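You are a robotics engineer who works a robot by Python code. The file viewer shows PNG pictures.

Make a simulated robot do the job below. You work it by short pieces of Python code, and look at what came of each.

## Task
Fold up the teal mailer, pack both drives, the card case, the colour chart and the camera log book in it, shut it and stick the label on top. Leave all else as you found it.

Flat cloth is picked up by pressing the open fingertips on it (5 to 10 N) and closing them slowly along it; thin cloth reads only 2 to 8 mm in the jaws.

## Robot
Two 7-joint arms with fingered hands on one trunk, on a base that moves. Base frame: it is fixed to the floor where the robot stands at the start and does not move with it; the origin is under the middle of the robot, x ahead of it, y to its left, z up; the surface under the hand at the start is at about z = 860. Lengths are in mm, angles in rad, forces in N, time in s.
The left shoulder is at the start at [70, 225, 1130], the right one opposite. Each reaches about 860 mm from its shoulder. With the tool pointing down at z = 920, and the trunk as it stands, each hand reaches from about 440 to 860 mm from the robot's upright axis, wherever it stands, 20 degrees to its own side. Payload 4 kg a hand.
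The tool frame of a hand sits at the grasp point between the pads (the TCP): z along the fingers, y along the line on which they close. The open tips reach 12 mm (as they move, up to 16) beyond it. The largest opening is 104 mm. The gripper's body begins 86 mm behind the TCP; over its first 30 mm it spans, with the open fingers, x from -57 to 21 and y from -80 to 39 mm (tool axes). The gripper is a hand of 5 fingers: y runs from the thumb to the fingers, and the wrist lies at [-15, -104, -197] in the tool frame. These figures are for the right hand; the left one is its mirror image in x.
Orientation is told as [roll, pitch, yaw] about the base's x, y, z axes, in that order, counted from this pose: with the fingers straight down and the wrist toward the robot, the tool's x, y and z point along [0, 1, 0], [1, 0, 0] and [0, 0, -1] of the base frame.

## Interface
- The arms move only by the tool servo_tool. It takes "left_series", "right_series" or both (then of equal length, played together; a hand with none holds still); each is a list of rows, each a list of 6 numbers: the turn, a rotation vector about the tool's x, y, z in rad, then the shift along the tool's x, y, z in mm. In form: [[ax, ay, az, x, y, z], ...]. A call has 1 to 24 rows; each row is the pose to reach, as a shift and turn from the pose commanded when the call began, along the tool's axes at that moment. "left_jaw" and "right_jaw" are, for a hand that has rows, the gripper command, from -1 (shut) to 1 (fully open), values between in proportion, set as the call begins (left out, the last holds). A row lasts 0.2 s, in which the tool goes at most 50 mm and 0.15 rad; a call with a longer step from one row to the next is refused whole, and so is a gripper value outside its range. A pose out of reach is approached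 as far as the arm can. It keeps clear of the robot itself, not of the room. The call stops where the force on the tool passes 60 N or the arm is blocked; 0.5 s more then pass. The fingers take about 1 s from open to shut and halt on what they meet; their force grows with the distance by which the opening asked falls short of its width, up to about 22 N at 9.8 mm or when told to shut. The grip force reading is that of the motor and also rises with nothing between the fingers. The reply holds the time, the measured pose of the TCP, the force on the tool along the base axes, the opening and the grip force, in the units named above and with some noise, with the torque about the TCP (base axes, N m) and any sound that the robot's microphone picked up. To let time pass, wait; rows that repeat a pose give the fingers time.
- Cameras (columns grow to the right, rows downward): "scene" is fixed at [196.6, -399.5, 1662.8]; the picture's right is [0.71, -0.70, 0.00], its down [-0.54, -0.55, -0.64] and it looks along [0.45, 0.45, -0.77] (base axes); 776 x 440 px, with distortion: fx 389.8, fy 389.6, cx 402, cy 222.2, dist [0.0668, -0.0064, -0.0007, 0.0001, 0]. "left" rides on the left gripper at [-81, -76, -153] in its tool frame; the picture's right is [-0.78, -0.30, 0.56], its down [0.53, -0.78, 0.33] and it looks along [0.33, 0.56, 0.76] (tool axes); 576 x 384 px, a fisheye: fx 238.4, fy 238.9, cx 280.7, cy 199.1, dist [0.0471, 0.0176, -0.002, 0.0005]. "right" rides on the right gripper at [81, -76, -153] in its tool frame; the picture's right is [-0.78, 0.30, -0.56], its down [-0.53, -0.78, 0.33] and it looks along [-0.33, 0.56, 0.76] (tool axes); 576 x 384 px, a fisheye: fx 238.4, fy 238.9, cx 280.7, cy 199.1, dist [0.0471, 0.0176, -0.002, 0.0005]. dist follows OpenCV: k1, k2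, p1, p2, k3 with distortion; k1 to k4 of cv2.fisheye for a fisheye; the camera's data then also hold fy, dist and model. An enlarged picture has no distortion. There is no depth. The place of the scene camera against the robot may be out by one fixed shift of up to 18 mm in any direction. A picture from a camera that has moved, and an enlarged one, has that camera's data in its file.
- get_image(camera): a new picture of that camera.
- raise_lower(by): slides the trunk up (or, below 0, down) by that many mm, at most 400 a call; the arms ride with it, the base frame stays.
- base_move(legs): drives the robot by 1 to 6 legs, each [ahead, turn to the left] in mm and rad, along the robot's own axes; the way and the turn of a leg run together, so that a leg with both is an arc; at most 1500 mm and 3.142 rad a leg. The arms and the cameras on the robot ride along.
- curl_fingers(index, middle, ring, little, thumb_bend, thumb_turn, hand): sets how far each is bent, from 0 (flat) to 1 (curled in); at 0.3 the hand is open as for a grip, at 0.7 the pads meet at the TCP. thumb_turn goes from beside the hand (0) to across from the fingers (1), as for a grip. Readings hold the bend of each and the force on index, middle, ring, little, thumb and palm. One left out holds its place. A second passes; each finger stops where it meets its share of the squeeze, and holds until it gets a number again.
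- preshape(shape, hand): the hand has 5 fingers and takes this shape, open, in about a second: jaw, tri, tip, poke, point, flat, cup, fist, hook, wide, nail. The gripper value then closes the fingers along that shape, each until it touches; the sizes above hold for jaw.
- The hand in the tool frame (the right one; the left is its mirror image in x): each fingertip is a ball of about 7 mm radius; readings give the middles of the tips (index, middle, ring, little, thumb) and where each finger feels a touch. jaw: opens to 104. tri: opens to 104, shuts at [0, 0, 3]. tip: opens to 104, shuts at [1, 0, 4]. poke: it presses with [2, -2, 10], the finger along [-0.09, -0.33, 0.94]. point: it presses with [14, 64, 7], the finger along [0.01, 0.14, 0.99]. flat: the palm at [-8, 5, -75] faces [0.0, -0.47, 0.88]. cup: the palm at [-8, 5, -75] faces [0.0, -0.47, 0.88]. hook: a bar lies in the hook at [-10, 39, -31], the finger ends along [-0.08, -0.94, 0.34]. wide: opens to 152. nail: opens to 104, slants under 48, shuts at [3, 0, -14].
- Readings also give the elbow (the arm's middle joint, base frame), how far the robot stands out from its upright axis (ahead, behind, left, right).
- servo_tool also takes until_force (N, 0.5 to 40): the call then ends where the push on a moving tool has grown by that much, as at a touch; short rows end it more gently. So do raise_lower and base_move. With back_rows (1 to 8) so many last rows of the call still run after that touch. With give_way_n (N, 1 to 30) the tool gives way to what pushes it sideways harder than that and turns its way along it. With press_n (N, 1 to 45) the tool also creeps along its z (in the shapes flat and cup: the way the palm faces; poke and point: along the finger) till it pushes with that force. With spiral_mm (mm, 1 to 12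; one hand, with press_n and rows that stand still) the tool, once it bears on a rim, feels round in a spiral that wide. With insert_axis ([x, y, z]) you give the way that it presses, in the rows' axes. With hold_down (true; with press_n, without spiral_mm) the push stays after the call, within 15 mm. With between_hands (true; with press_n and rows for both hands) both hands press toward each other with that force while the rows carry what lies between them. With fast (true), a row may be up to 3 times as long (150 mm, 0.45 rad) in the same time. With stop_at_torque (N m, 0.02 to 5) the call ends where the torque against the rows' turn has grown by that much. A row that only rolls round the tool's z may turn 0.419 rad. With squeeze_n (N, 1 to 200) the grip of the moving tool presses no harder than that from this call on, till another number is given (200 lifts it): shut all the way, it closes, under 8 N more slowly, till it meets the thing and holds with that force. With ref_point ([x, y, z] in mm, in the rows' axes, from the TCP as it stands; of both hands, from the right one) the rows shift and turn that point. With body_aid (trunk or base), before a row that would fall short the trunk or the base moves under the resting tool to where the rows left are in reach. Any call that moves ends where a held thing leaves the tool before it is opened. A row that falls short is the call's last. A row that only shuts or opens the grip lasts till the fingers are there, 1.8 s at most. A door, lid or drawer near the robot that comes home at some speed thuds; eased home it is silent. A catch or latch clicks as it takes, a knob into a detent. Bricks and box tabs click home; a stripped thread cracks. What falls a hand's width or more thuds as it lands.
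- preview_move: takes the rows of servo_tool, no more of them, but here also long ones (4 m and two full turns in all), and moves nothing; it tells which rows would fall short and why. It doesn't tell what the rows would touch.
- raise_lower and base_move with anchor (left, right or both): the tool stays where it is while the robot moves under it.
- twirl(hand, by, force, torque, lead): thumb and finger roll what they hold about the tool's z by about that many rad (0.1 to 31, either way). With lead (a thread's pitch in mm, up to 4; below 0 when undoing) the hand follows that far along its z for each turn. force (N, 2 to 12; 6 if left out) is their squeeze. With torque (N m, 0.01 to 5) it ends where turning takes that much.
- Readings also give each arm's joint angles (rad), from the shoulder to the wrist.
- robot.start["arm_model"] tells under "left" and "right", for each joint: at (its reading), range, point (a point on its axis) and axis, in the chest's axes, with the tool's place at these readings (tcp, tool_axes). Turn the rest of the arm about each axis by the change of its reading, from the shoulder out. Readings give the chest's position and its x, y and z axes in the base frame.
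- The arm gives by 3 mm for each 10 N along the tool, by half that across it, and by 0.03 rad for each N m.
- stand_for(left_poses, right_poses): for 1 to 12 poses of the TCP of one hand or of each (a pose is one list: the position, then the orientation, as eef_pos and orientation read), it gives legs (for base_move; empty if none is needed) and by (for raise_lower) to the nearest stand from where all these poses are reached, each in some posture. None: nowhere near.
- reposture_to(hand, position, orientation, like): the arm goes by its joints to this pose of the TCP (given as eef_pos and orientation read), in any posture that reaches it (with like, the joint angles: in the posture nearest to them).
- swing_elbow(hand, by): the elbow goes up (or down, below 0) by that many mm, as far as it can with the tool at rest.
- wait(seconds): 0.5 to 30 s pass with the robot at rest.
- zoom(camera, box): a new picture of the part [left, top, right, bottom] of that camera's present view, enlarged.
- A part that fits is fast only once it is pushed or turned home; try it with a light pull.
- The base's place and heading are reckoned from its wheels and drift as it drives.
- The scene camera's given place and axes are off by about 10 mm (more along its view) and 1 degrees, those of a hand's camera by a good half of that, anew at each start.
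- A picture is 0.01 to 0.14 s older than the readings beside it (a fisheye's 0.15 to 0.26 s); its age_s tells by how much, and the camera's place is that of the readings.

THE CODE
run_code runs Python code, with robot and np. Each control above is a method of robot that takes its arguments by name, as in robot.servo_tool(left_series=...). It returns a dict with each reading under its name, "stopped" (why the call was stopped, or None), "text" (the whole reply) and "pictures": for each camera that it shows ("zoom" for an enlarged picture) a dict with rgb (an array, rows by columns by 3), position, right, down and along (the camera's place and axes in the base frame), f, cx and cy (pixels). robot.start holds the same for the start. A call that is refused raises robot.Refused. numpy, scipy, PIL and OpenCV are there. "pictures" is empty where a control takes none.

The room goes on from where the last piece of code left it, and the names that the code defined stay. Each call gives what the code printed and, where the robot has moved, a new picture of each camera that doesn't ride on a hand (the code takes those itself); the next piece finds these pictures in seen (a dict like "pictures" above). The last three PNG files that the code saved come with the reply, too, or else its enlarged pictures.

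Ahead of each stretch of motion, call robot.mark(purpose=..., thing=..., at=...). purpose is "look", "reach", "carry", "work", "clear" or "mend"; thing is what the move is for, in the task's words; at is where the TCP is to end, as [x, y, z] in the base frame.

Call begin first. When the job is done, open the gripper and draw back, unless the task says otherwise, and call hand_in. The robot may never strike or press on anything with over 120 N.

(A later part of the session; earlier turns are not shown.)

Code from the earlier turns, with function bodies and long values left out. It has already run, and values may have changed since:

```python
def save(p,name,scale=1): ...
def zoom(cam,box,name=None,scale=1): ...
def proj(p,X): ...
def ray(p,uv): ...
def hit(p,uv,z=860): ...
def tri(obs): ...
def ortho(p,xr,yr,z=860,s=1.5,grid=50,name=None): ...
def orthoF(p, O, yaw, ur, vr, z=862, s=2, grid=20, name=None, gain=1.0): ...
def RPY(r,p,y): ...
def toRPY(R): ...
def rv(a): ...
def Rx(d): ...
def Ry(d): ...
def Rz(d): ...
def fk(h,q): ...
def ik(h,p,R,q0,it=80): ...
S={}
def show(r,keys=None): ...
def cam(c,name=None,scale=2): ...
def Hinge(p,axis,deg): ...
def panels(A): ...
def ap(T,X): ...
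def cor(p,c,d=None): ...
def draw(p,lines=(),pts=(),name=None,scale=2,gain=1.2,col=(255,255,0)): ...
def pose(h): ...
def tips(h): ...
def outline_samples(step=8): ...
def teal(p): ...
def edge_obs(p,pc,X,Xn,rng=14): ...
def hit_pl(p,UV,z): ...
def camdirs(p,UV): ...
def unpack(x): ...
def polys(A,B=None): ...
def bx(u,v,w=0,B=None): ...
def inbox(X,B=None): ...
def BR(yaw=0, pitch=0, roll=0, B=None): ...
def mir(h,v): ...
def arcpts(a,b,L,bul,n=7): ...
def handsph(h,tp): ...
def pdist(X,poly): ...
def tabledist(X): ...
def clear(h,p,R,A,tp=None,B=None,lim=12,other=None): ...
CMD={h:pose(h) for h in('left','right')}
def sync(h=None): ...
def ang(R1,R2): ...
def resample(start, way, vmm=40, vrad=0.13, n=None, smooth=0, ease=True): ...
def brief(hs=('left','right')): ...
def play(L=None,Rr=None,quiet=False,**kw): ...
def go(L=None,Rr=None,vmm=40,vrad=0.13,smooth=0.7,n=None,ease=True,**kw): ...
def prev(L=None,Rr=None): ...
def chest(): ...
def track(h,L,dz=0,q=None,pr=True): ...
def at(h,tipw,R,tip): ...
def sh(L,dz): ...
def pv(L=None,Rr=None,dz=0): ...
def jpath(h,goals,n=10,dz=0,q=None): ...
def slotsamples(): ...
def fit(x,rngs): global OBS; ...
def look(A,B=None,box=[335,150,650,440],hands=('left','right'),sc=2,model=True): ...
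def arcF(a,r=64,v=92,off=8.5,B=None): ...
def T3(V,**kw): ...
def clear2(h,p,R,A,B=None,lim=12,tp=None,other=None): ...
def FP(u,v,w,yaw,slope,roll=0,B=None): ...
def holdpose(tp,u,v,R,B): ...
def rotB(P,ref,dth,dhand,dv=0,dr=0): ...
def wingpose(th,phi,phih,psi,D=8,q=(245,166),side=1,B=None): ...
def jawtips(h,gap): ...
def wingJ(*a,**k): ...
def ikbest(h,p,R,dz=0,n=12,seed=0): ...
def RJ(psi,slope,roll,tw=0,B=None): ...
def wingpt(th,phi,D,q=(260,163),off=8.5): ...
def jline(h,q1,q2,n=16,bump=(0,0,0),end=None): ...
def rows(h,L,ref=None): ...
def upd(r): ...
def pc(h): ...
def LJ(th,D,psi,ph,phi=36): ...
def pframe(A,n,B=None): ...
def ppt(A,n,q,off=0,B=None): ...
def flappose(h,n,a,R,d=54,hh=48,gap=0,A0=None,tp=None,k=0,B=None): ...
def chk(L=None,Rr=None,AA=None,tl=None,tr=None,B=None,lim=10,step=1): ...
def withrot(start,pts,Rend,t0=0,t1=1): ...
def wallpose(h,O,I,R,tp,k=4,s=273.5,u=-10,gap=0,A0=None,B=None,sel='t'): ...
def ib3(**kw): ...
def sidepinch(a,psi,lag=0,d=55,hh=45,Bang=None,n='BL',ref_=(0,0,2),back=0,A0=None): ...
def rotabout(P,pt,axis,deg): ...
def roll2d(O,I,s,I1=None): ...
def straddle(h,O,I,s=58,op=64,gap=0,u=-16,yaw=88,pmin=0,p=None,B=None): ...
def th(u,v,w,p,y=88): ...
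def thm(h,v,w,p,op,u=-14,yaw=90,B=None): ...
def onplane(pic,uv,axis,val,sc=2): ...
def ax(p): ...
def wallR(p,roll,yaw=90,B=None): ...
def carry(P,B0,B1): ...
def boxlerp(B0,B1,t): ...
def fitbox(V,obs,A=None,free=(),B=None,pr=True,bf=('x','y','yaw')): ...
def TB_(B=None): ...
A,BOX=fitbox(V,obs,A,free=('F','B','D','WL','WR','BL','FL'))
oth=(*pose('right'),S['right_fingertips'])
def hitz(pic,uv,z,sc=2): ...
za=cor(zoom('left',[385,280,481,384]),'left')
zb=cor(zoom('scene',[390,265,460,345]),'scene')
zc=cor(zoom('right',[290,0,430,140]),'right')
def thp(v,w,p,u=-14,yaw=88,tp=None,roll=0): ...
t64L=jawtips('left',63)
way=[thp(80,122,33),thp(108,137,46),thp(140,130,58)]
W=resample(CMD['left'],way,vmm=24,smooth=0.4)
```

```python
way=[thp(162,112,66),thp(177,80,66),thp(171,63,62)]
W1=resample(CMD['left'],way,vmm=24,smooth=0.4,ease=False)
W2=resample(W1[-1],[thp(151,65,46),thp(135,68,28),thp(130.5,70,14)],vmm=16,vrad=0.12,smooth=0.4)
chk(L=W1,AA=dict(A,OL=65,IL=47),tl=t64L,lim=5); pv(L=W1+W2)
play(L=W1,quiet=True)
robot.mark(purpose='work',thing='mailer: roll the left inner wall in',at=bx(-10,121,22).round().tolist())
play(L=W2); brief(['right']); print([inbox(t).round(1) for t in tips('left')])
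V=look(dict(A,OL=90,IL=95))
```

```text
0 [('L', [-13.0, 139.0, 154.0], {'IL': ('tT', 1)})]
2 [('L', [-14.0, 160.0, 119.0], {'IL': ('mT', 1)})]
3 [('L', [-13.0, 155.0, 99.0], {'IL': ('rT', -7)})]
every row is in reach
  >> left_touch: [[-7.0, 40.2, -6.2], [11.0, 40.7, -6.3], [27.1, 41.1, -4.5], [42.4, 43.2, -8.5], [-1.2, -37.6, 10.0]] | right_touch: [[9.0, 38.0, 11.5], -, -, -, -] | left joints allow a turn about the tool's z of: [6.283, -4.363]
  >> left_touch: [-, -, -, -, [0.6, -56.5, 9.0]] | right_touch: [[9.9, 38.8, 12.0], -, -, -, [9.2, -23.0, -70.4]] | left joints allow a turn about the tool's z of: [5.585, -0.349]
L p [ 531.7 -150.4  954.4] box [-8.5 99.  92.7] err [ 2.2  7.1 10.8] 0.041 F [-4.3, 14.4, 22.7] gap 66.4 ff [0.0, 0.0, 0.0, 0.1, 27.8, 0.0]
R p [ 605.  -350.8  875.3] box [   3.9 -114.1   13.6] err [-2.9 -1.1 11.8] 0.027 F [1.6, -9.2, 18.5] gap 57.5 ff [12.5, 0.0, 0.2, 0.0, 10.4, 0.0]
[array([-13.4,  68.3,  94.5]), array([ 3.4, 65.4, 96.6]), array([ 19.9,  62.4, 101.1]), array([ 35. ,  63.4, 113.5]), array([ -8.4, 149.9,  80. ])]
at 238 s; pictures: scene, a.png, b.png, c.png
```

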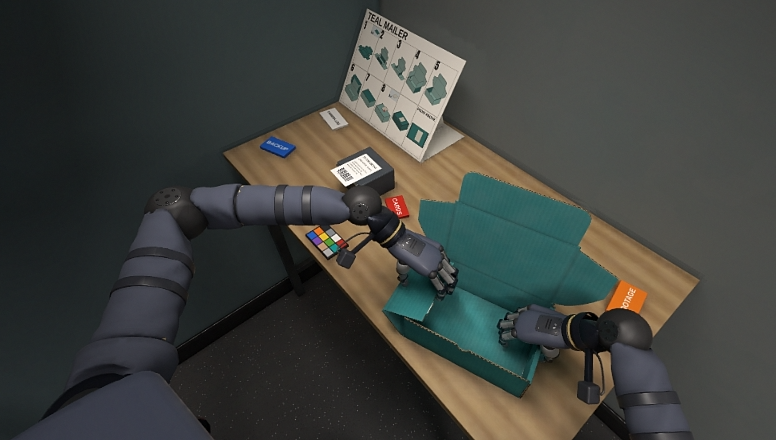

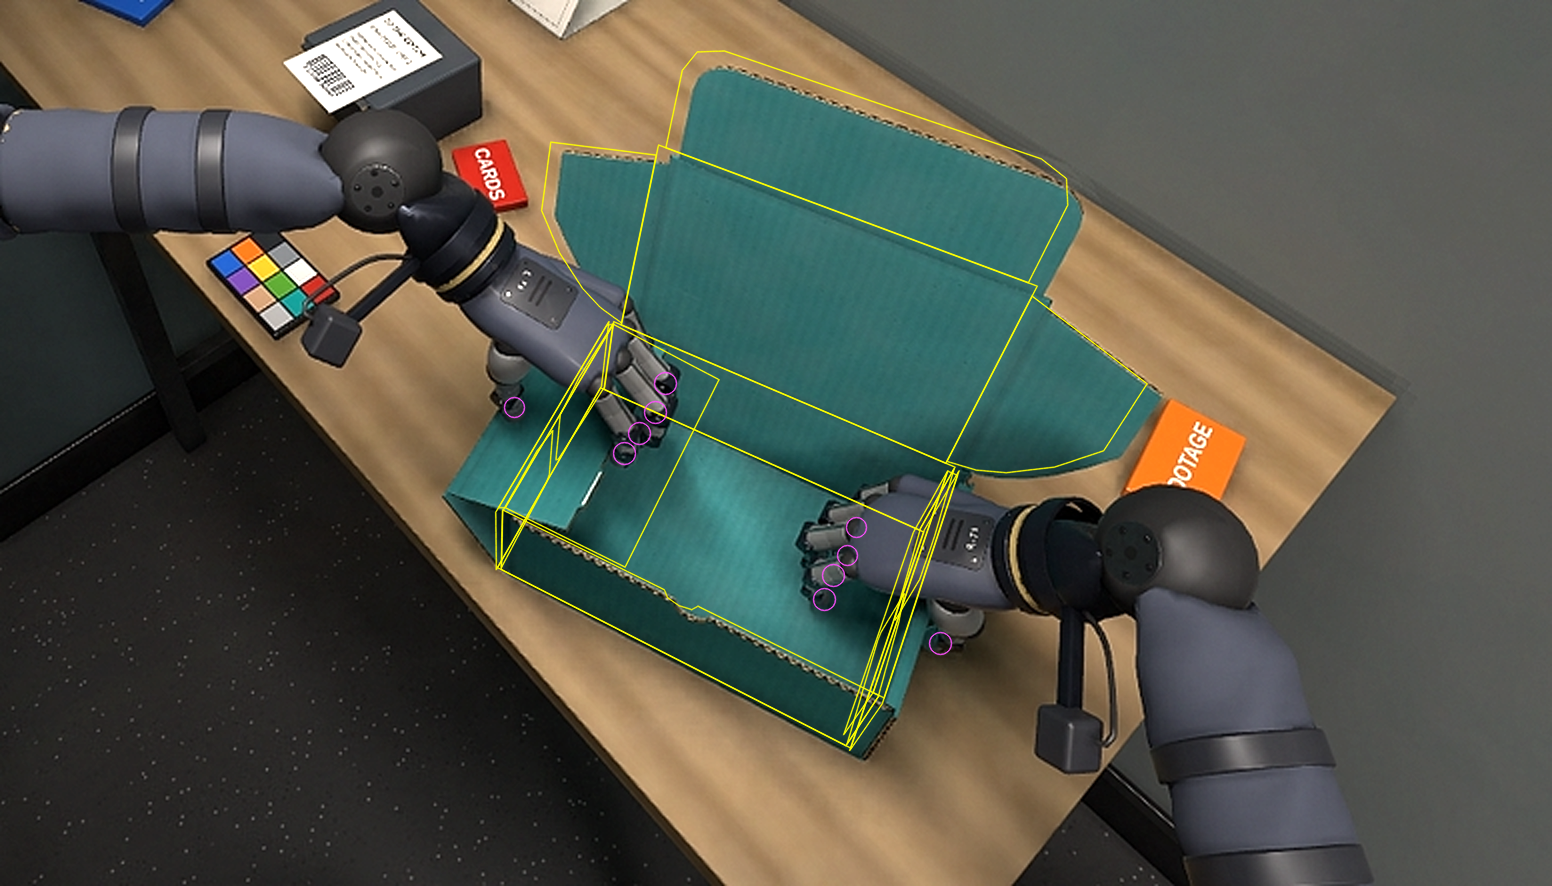

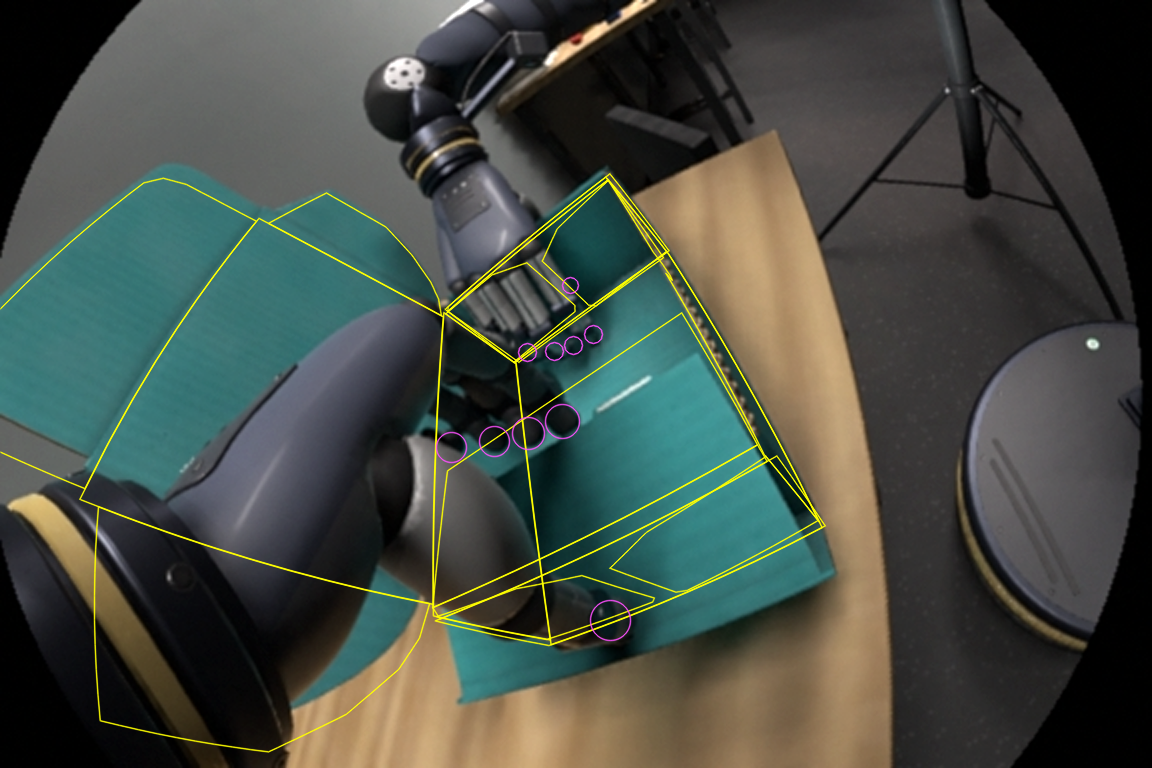

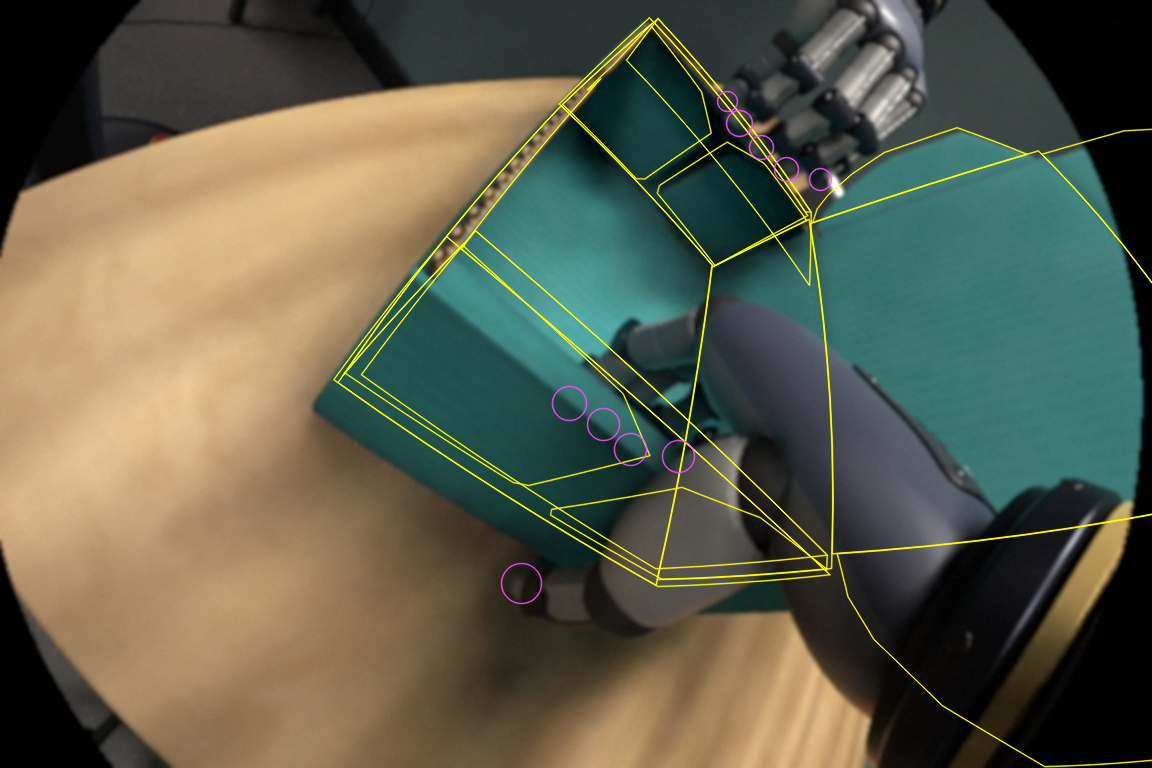

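```python
sync('left')
way=[thp(152,92,18),thp(162,104,32),thp(180,106,46)]
W=resample(CMD['left'],way,vmm=18,smooth=0.3); pv(L=W)
robot.mark(purpose='mend',thing='mailer: left inner wall, span it anew',at=thp(190,58,50)[0].round().tolist())
play(L=W); brief(['right'])
V=look(dict(A,OL=55,IL=75),model=False)
```

```text
every row is in reach
  >> right_touch: [[10.7, 38.5, 10.7], -, -, -, [9.5, -23.3, -71.5]] | left joints allow a turn about the tool's z of: [5.236, -0.873]
L p [ 510.9 -104.7  984. ] box [-15.2 148.7 122.3] err [ -0.4  -6.  -13.8] 0.039 F [-0.8, -0.2, 0.8] gap 64.7 ff [0.0, 0.0, 0.1, 0.0, 0.0, 0.0]
R p [ 605.7 -350.6  874.9] box [   4.6 -114.1   13.2] err [-2.2 -0.9 11.4] 0.028 F [-1.8, -7.3, 19.6] gap 58.5 ff [14.8, 0.1, 0.1, 0.0, 7.5, 0.0]
at 240 s; pictures: scene, a.png, b.png, c.png
```

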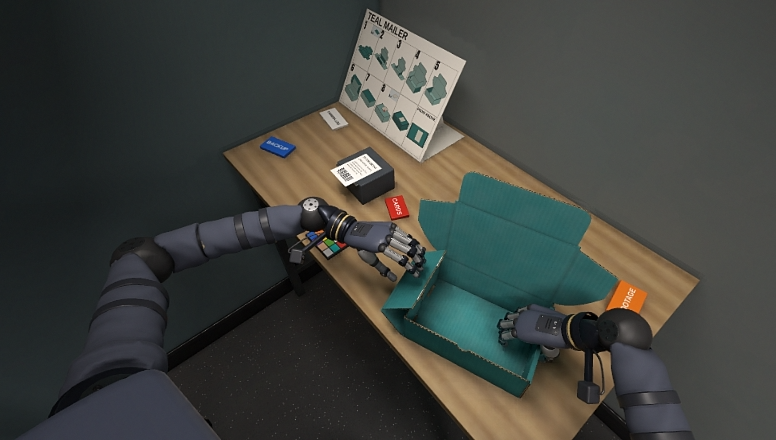

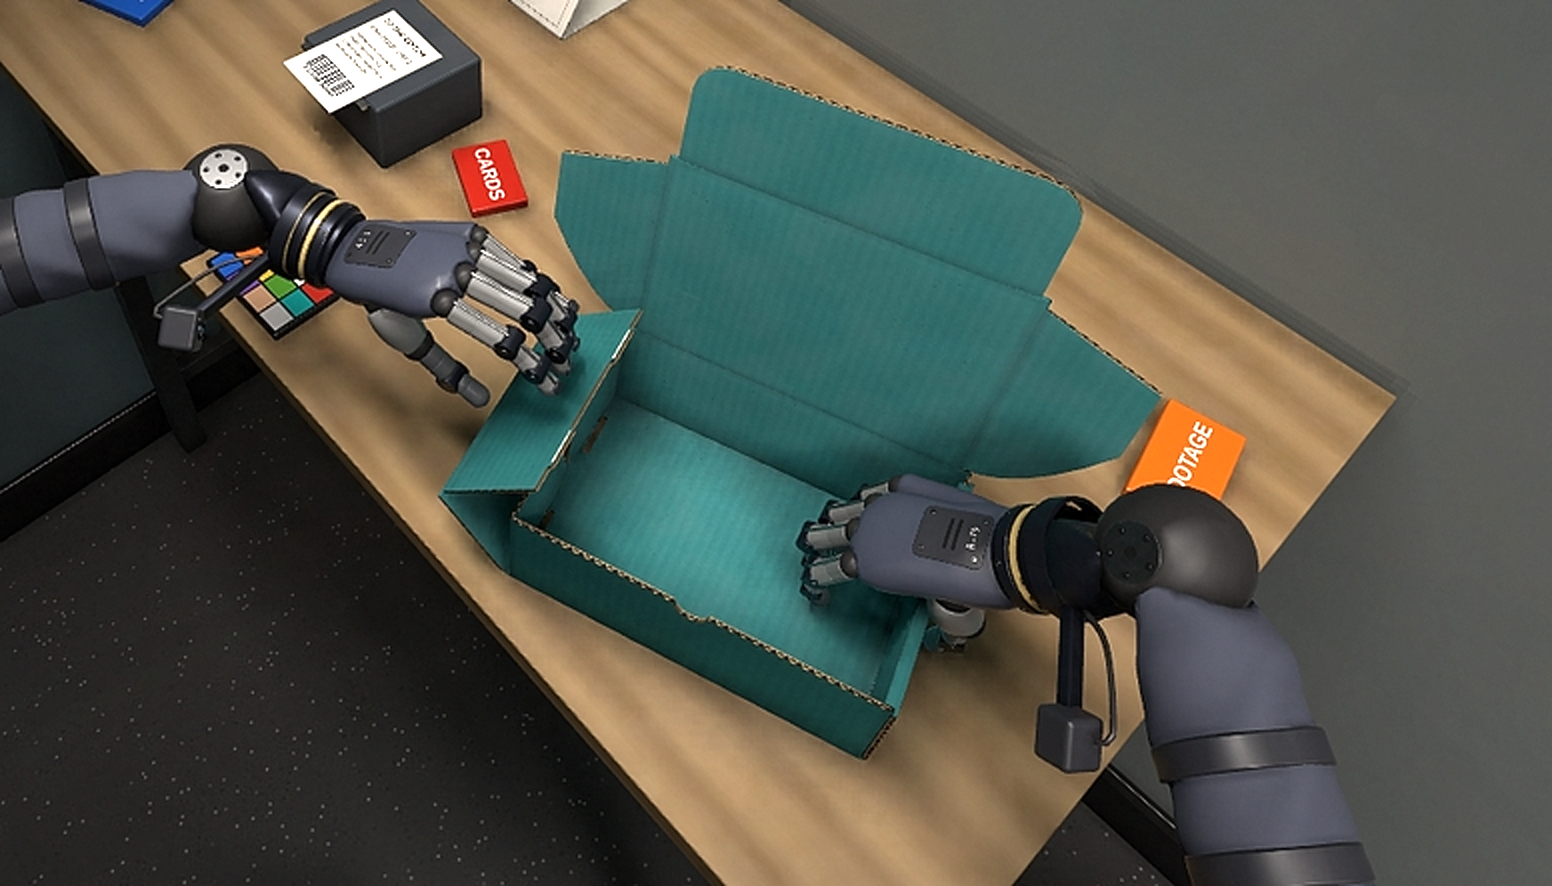

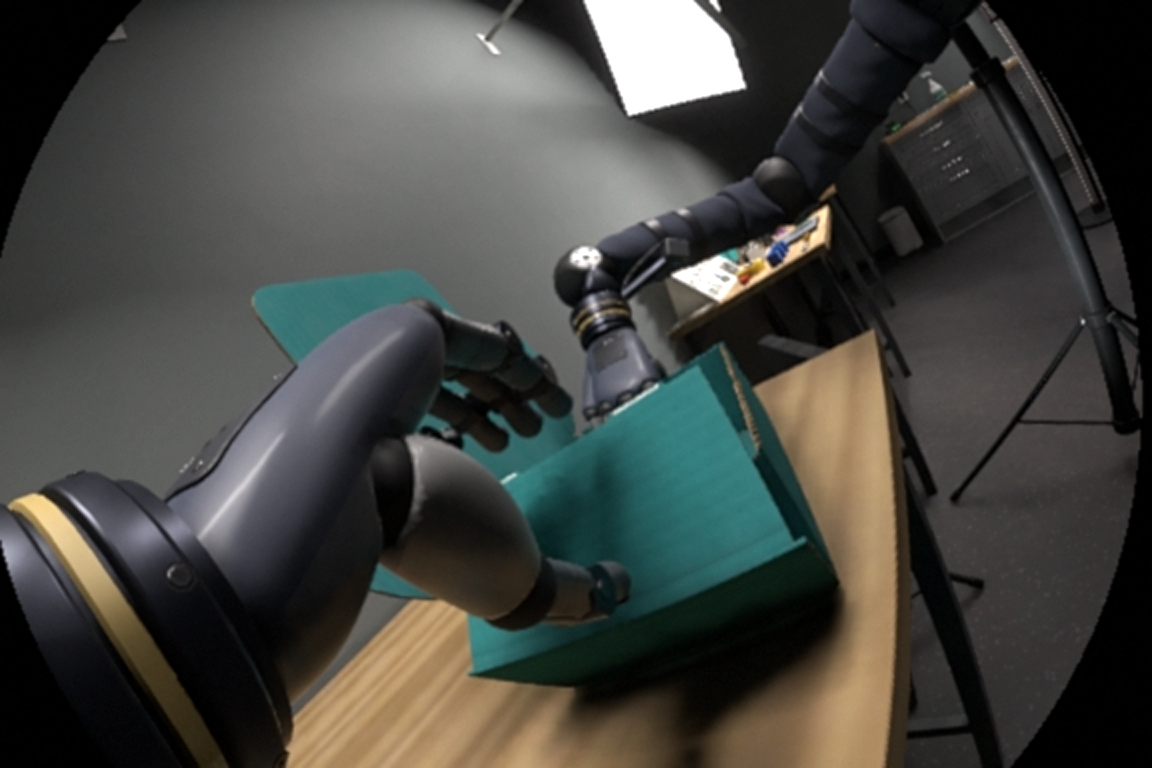

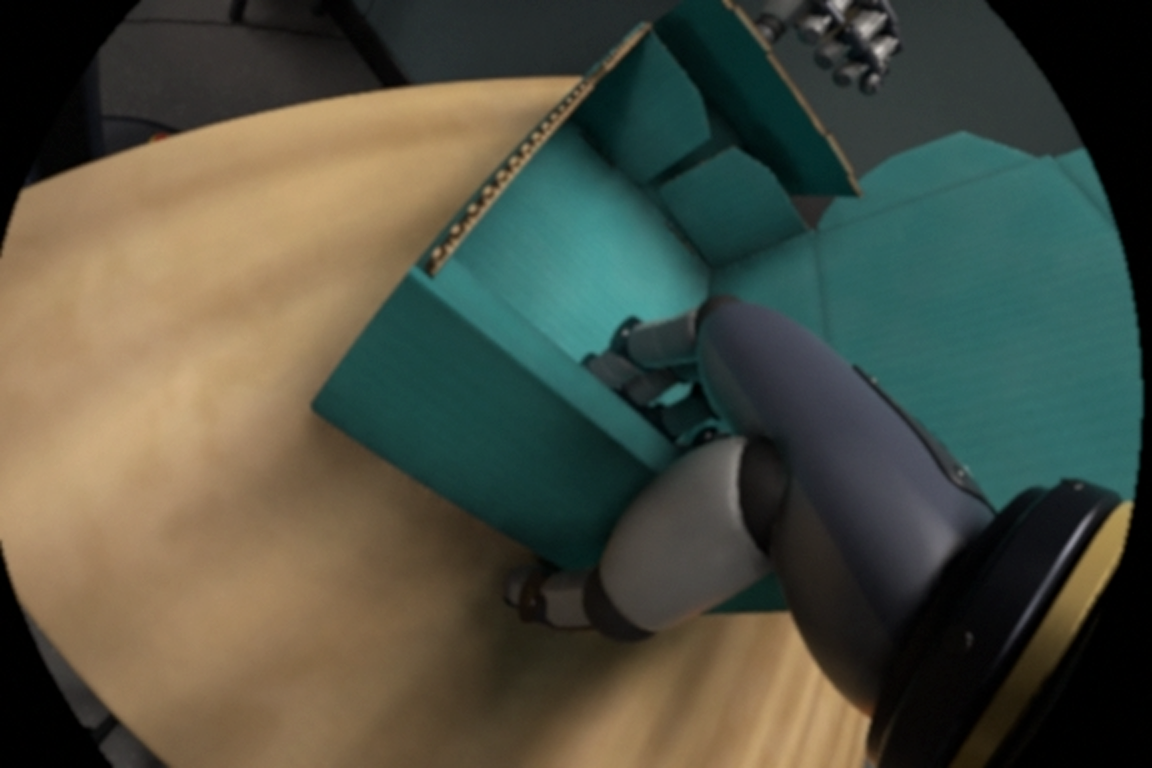

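```python
sync('left')
obs=[('scene',(865,760),'base',(-84,-127)),('scene',(508,575),'base',(-84,126)),('scene',(440,497),'OL',(-84.7,211)),('scene',(530,492),'IL',(-77,298)),('scene',(641,310),'IL',(77,298)),('scene',(513,515),'F',(-168,123)),('scene',(892,708),'F',(-168,-123)),
('scene',(672,157),'D',(330,117)),('scene',(1050,298),'D',(330,-117)),('scene',(564,152),'WL',(298,191)),('scene',(1162,394),'WR',(298,-191)),
('left',(837,585),'base',(-84,126)),('left',(807,540),'OL',(-84.7,211)),('left',(471,674),'OL',(84.7,211)),('left',(697,361),'IL',(-77,298)),('left',(757,452),'F',(-168,123)),('left',(724,347),'F',(-168,-123)),
('right',(313,406),'base',(-84,-127)),('right',(432,272),'F',(-168,-123)),('right',(645,27),'F',(-168,123)),('right',(859,194),'IL',(77,298)),('right',(963,130),'WL',(298,191)),('right',(813,229),'B',(168,123))]
A,BOX=fitbox(V,obs,dict(A,OL=55,IL=85),free=('F','B','D','WL','WR','OL','IL'))
eu=bx(1,0,0)-bx(0,0,0); ev=bx(0,1,0)-bx(0,0,0)
print([inbox(t).round(1) for t in tips('left')]); print([inbox(t).round(1) for t in tips('right')])
for n,q in (('OL',(0,211)),('IL',(0,298))): print(inbox(ppt(A,n,q)[0]).round(1))
print(ib3(scene=(440,497),left=(807,540)),ib3(scene=(513,515),left=(757,452),right=(645,27)),ib3(scene=(508,575),left=(837,585)))
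```

```text
{'x': 570.4, 'y': -252.1, 'yaw': 16.5, 'z': 861.7, 'roll': 0.0} {'F': 91.5, 'B': 85.5, 'D': -2.0, 'WL': -4.3, 'BL': 88.0, 'BR': 88.0, 'FR': 92.0, 'OR': 90.0, 'IR': 180.0, 'WR': 3.9, 'FL': 88.0, 'OL': 53.2, 'IL': 88.5} [0.4 0.3 0.6 3.2 2.1 1.4 2.1 2.  1.9 2.8 1.6 3.7 1.4 1.8 4.6 3.1 4.4 2.3 2.6 4.6 0.4 1.2 0.5]
[array([-19.9, 128.8, 149.4]), array([ -2.4, 130. , 149.2]), array([ 13.1, 133.8, 150.8]), array([ 29.1, 140.8, 161.3]), array([-16.6, 182.9,  90.4])]
[array([ -0.7, -67.8,   9.1]), array([ 16.9, -68.5,  12.1]), array([ 33.2, -72.2,  14.8]), array([ 47.3, -70.8,  30. ]), array([   6.1, -143.8,    9.9])]
[ -0.  173.8  66.8]
[  0.  110.9 122.2]
(array([-82.9, 173.8,  65.1]), array([0.1, 0.1])) (array([-78.5, 122.2,  79.8]), array([0.8, 1.2, 1.5])) (array([-80.6, 124.2,  -3.6]), array([0.8, 0.8]))
at 240 s; pictures: none, as the robot has not moved
```

```python
t64L=[np.array(t) for t in S['left_fingertips']]
def thO(O,r=70,gap=0,dp=4,u=-14):
    a=np.radians(O); v=123.7+r*np.cos(a)+(8.6+gap)*np.sin(a); w=r*np.sin(a)-(8.6+gap)*np.cos(a)
    return thp(v,w,107-O+dp,u=u,yaw=89)
way=[thp(193,74,54),thp(194,56,58),thO(53,gap=7)]
W1=resample(CMD['left'],way,vmm=18,smooth=0.3,ease=False)
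chk(L=W1,tl=t64L,lim=10)
W2=resample(W1[-1],[thO(58,gap=0),thO(68),thO(78),thO(85)],vmm=14,smooth=0.3,ease=False)
for O in(58,68,78,85,90): print(O,clear2('left',*thO(O),dict(A,OL=O),tp=t64L,lim=10))
pv(L=W1+W2)
play(L=W1,quiet=True)
robot.mark(purpose='work',thing='mailer: roll the left inner wall in',at=bx(-10,121,22).round().tolist())
play(L=W2)
W3=resample(CMD['left'],[thO(90,gap=-3)],vmm=4,ease=False)
play(L=W3,until_force=5); brief(['right']); print([inbox(t).round(1) for t in tips('left')])
V=look(dict(A,OL=90,IL=88))
```

```text
0 [('L', [-14.0, 167.0, 112.0], {'SL': ('tT', 9), 'IL': ('tT', 9)})]
3 [('L', [-14.0, 159.0, 82.0], {'OL': ('tT', 7), 'IL': ('iT', 1)})]
58 {'OL': ('tT', 0), 'SL': ('tT', 7), 'IL': ('iT', 0)}
68 {'OL': ('tT', 0), 'SL': ('tT', 7), 'IL': ('iT', 0)}
78 {'OL': ('tT', 0), 'SL': ('tT', 7), 'IL': ('iT', 0)}
85 {'FL': ('tT', 7), 'OL': ('tT', 0), 'SL': ('tT', 7), 'IL': ('iT', 0)}
90 {'FL': ('tT', 1), 'OL': ('tT', 0), 'SL': ('tT', 7), 'IL': ('iT', 0)}
every row is in reach
  >> right_touch: [[9.7, 40.5, 11.3], -, -, -, [8.4, -22.4, -70.8]] | left joints allow a turn about the tool's z of: [6.283, -4.363]
  >> left_touch: [-, -, -, -, [-0.2, -32.7, 6.2]] | right_touch: [[9.8, 39.6, 10.6], -, -, -, [8.8, -21.7, -70.2]] | left joints allow a turn about the tool's z of: [5.585, -0.524]
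L p [ 528.7 -157.2  950.7] box [-13.1 102.8  89. ] err [ 0.4 -0.6 -0.3] 0.009 F [-1.2, 1.6, -0.7] gap 65.2 ff [0.0, 0.0, 0.0, 0.1, 1.3, 0.1]
  >> left_touch: [-, -, -, -, [1.4, -37.3, 4.8]] | right_touch: [[10.1, 39.3, 10.9], -, -, -, [9.5, -22.5, -70.9]] | left joints allow a turn about the tool's z of: [5.585, -0.349]
L p [ 531.9 -164.7  949.2] box [-12.1  94.7  87.5] err [0.5 2.2 0.4] 0.006 F [-0.1, 3.8, 0.5] gap 64.0 ff [0.0, 0.1, 0.0, 0.0, 3.9, 0.0]
R p [ 607.1 -349.4  874.4] box [   7.6 -103.8   12.7] err [-0.8  0.3 10.9] 0.025 F [-1.5, -7.4, 18.9] gap 58.6 ff [16.1, 0.0, 0.0, 0.0, 5.8, 0.0]
[array([-17.7,  56.3,  98.2]), array([-0.1, 56.9, 98.4]), array([ 15.5,  59.2, 101.3]), array([ 31.6,  60.2, 113.7]), array([-11.5, 133.7,  70.4])]
at 245 s; pictures: scene, a.png, b.png, c.png
```

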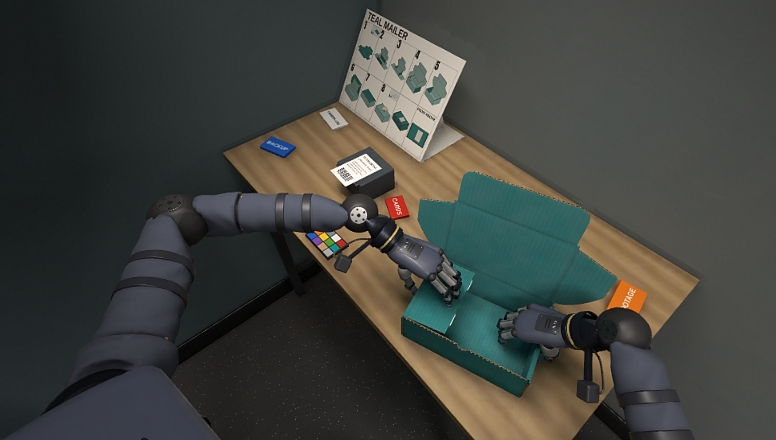

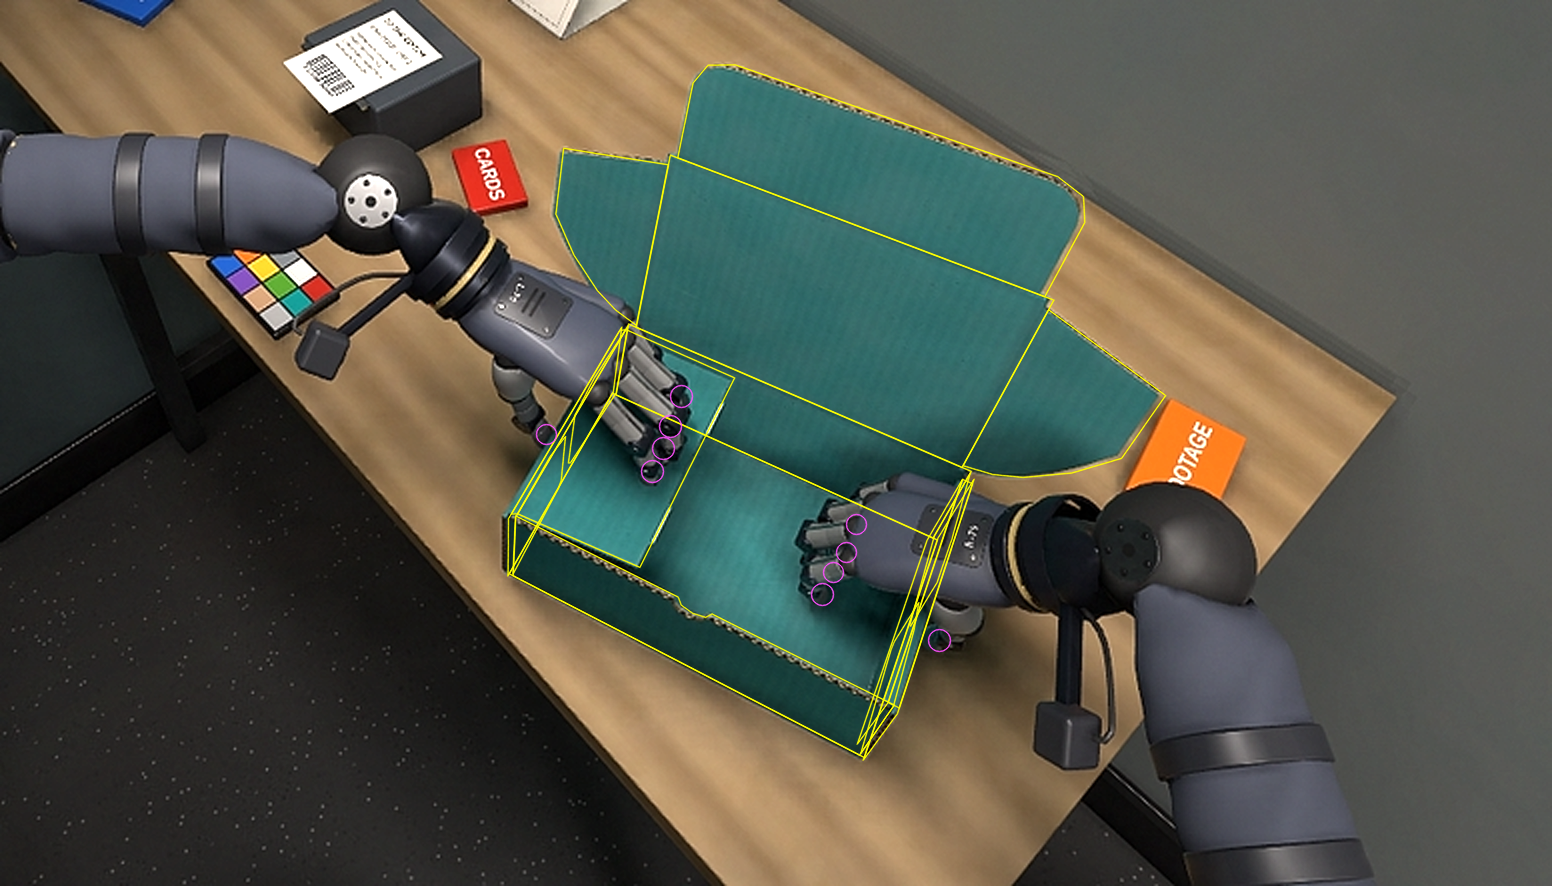

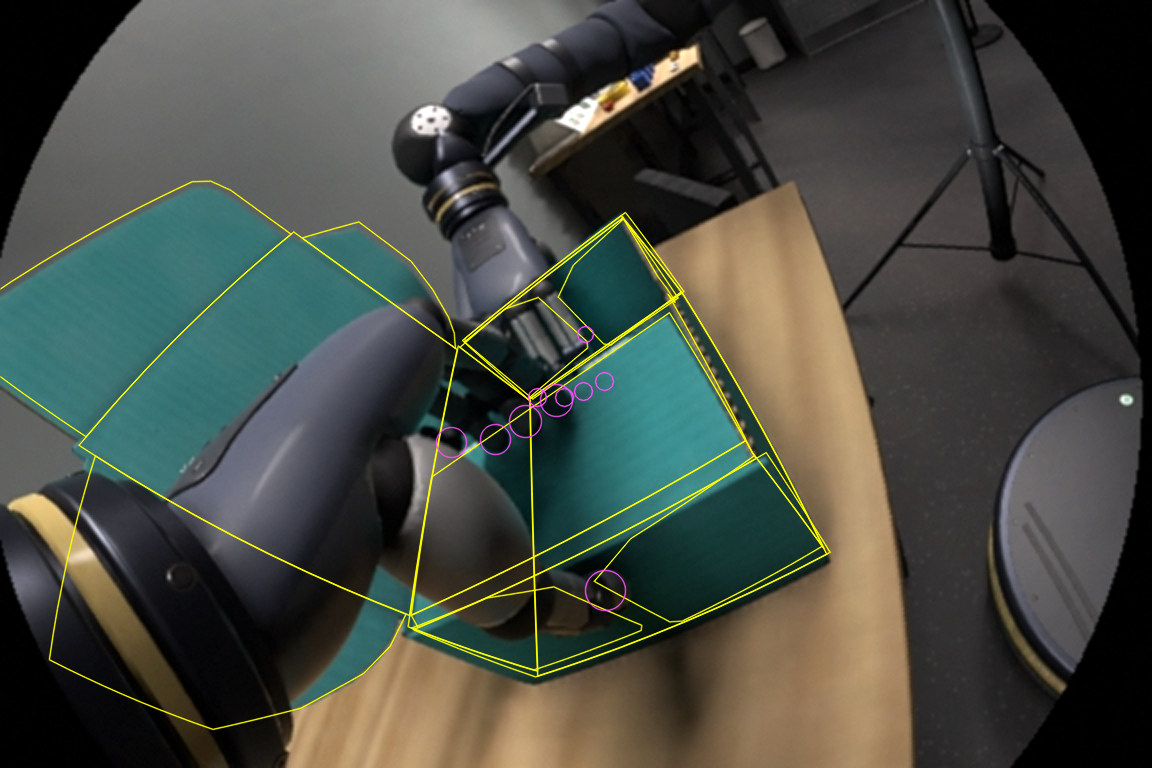

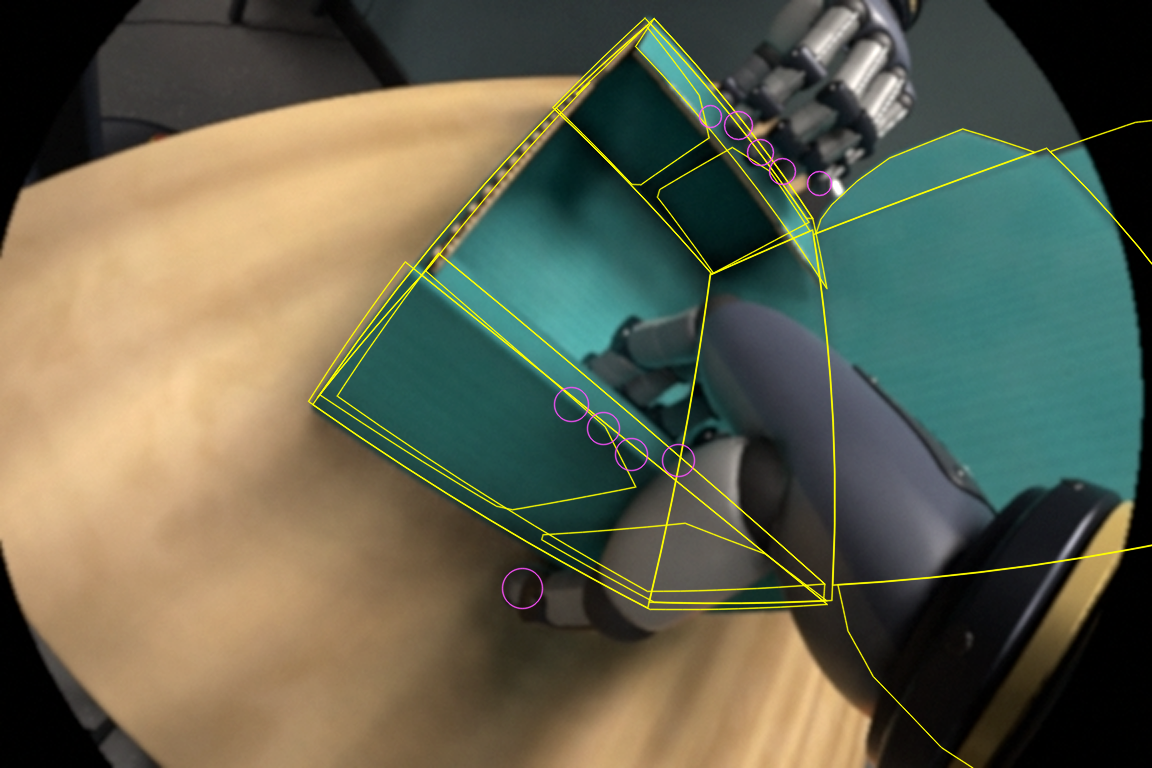

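```python
c=CMD['left']; T0=inbox(c[0]+c[1]@t64L[4]); print(T0)
W=resample(c,[thp(T0[1],70,8,yaw=89.5),thp(T0[1],70,-7,yaw=90)],vmm=6,vrad=0.1,ease=False); print(len(W))
chk(L=W[-1:],AA=dict(A,OL=90,IL=115),tl=t64L); 
r=play(L=W,until_force=8); print([inbox(t).round(1) for t in tips('left')])
if not r['stopped']:
    t40L=jawtips('left',40); t40L[4]=t40L[4]+(t64L[4]-jawtips('left',64)[4])*0.5
    P=thp(T0[1]-0.5,68,-12,yaw=90,tp=t40L)
    W=resample(CMD['left'],[P],n=2,vmm=20,ease=False)
    r=play(L=W+[P],left_jaw=40/52-1); print([inbox(t).round(1) for t in tips('left')])
brief(['right'])
V=look(dict(A,OL=90,IL=135))
```

```text
[-14.  129.3  70. ]
5
0 [('L', [-14.0, 89.0, 68.0], {'FL': ('tT', -2), 'OL': ('tT', -3), 'SL': ('t7', -1), 'IL': ('iT', -4)})]
  >> left_touch: [-, [9.4, 39.4, 11.7], -, -, [0.1, -36.3, 1.5]] | right_touch: [[10.5, 39.3, 10.9], -, -, -, [9.4, -22.6, -71.0]] | left joints allow a turn about the tool's z of: [5.76, -0.175]
L p [ 532.5 -167.5  929.7] box [-12.3  91.8  68. ] err [0.7 3.2 0. ] 0.005 F [-2.1, 6.6, 3.2] gap 64.0 ff [0.1, 1.7, 0.0, 0.0, 6.9, 0.0]
[array([-18.4,  53. ,  59.4]), array([-0.3, 53.2, 59. ]), array([14.8, 53.7, 63.6]), array([30.9, 48.6, 75. ]), array([-12. , 134.3,  70.7])]
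  >> left_touch: [[-8.3, 18.7, 8.9], -, -, -, [0.6, -20.8, 0.3]] | right_touch: [[10.6, 38.9, 11.4], -, -, -, [9.1, -22.9, -71.4]] | left joints allow a turn about the tool's z of: [5.76, -0.175]
L p [ 527.2 -154.6  925.3] box [-13.8 105.7  63.6] err [-1.3  4.9 -1.4] 0.006 F [-2.1, 11.2, 4.3] gap 37.8 ff [3.4, 0.0, 0.0, 0.1, 15.6, 0.0]
[array([-20.1,  85.7,  57.5]), array([-3.1, 82.6, 56.6]), array([13.2, 78.8, 57.6]), array([28.1, 74.3, 68.9]), array([-13.4, 131.7,  67.1])]
R p [ 607.1 -349.1  874.4] box [   7.7 -103.5   12.7] err [-0.8  0.6 10.9] 0.025 F [-0.4, -7.8, 19.0] gap 58.6 ff [15.6, 0.1, 0.0, 0.1, 7.4, 0.1]
at 248 s; pictures: scene, a.png, b.png, c.png
```

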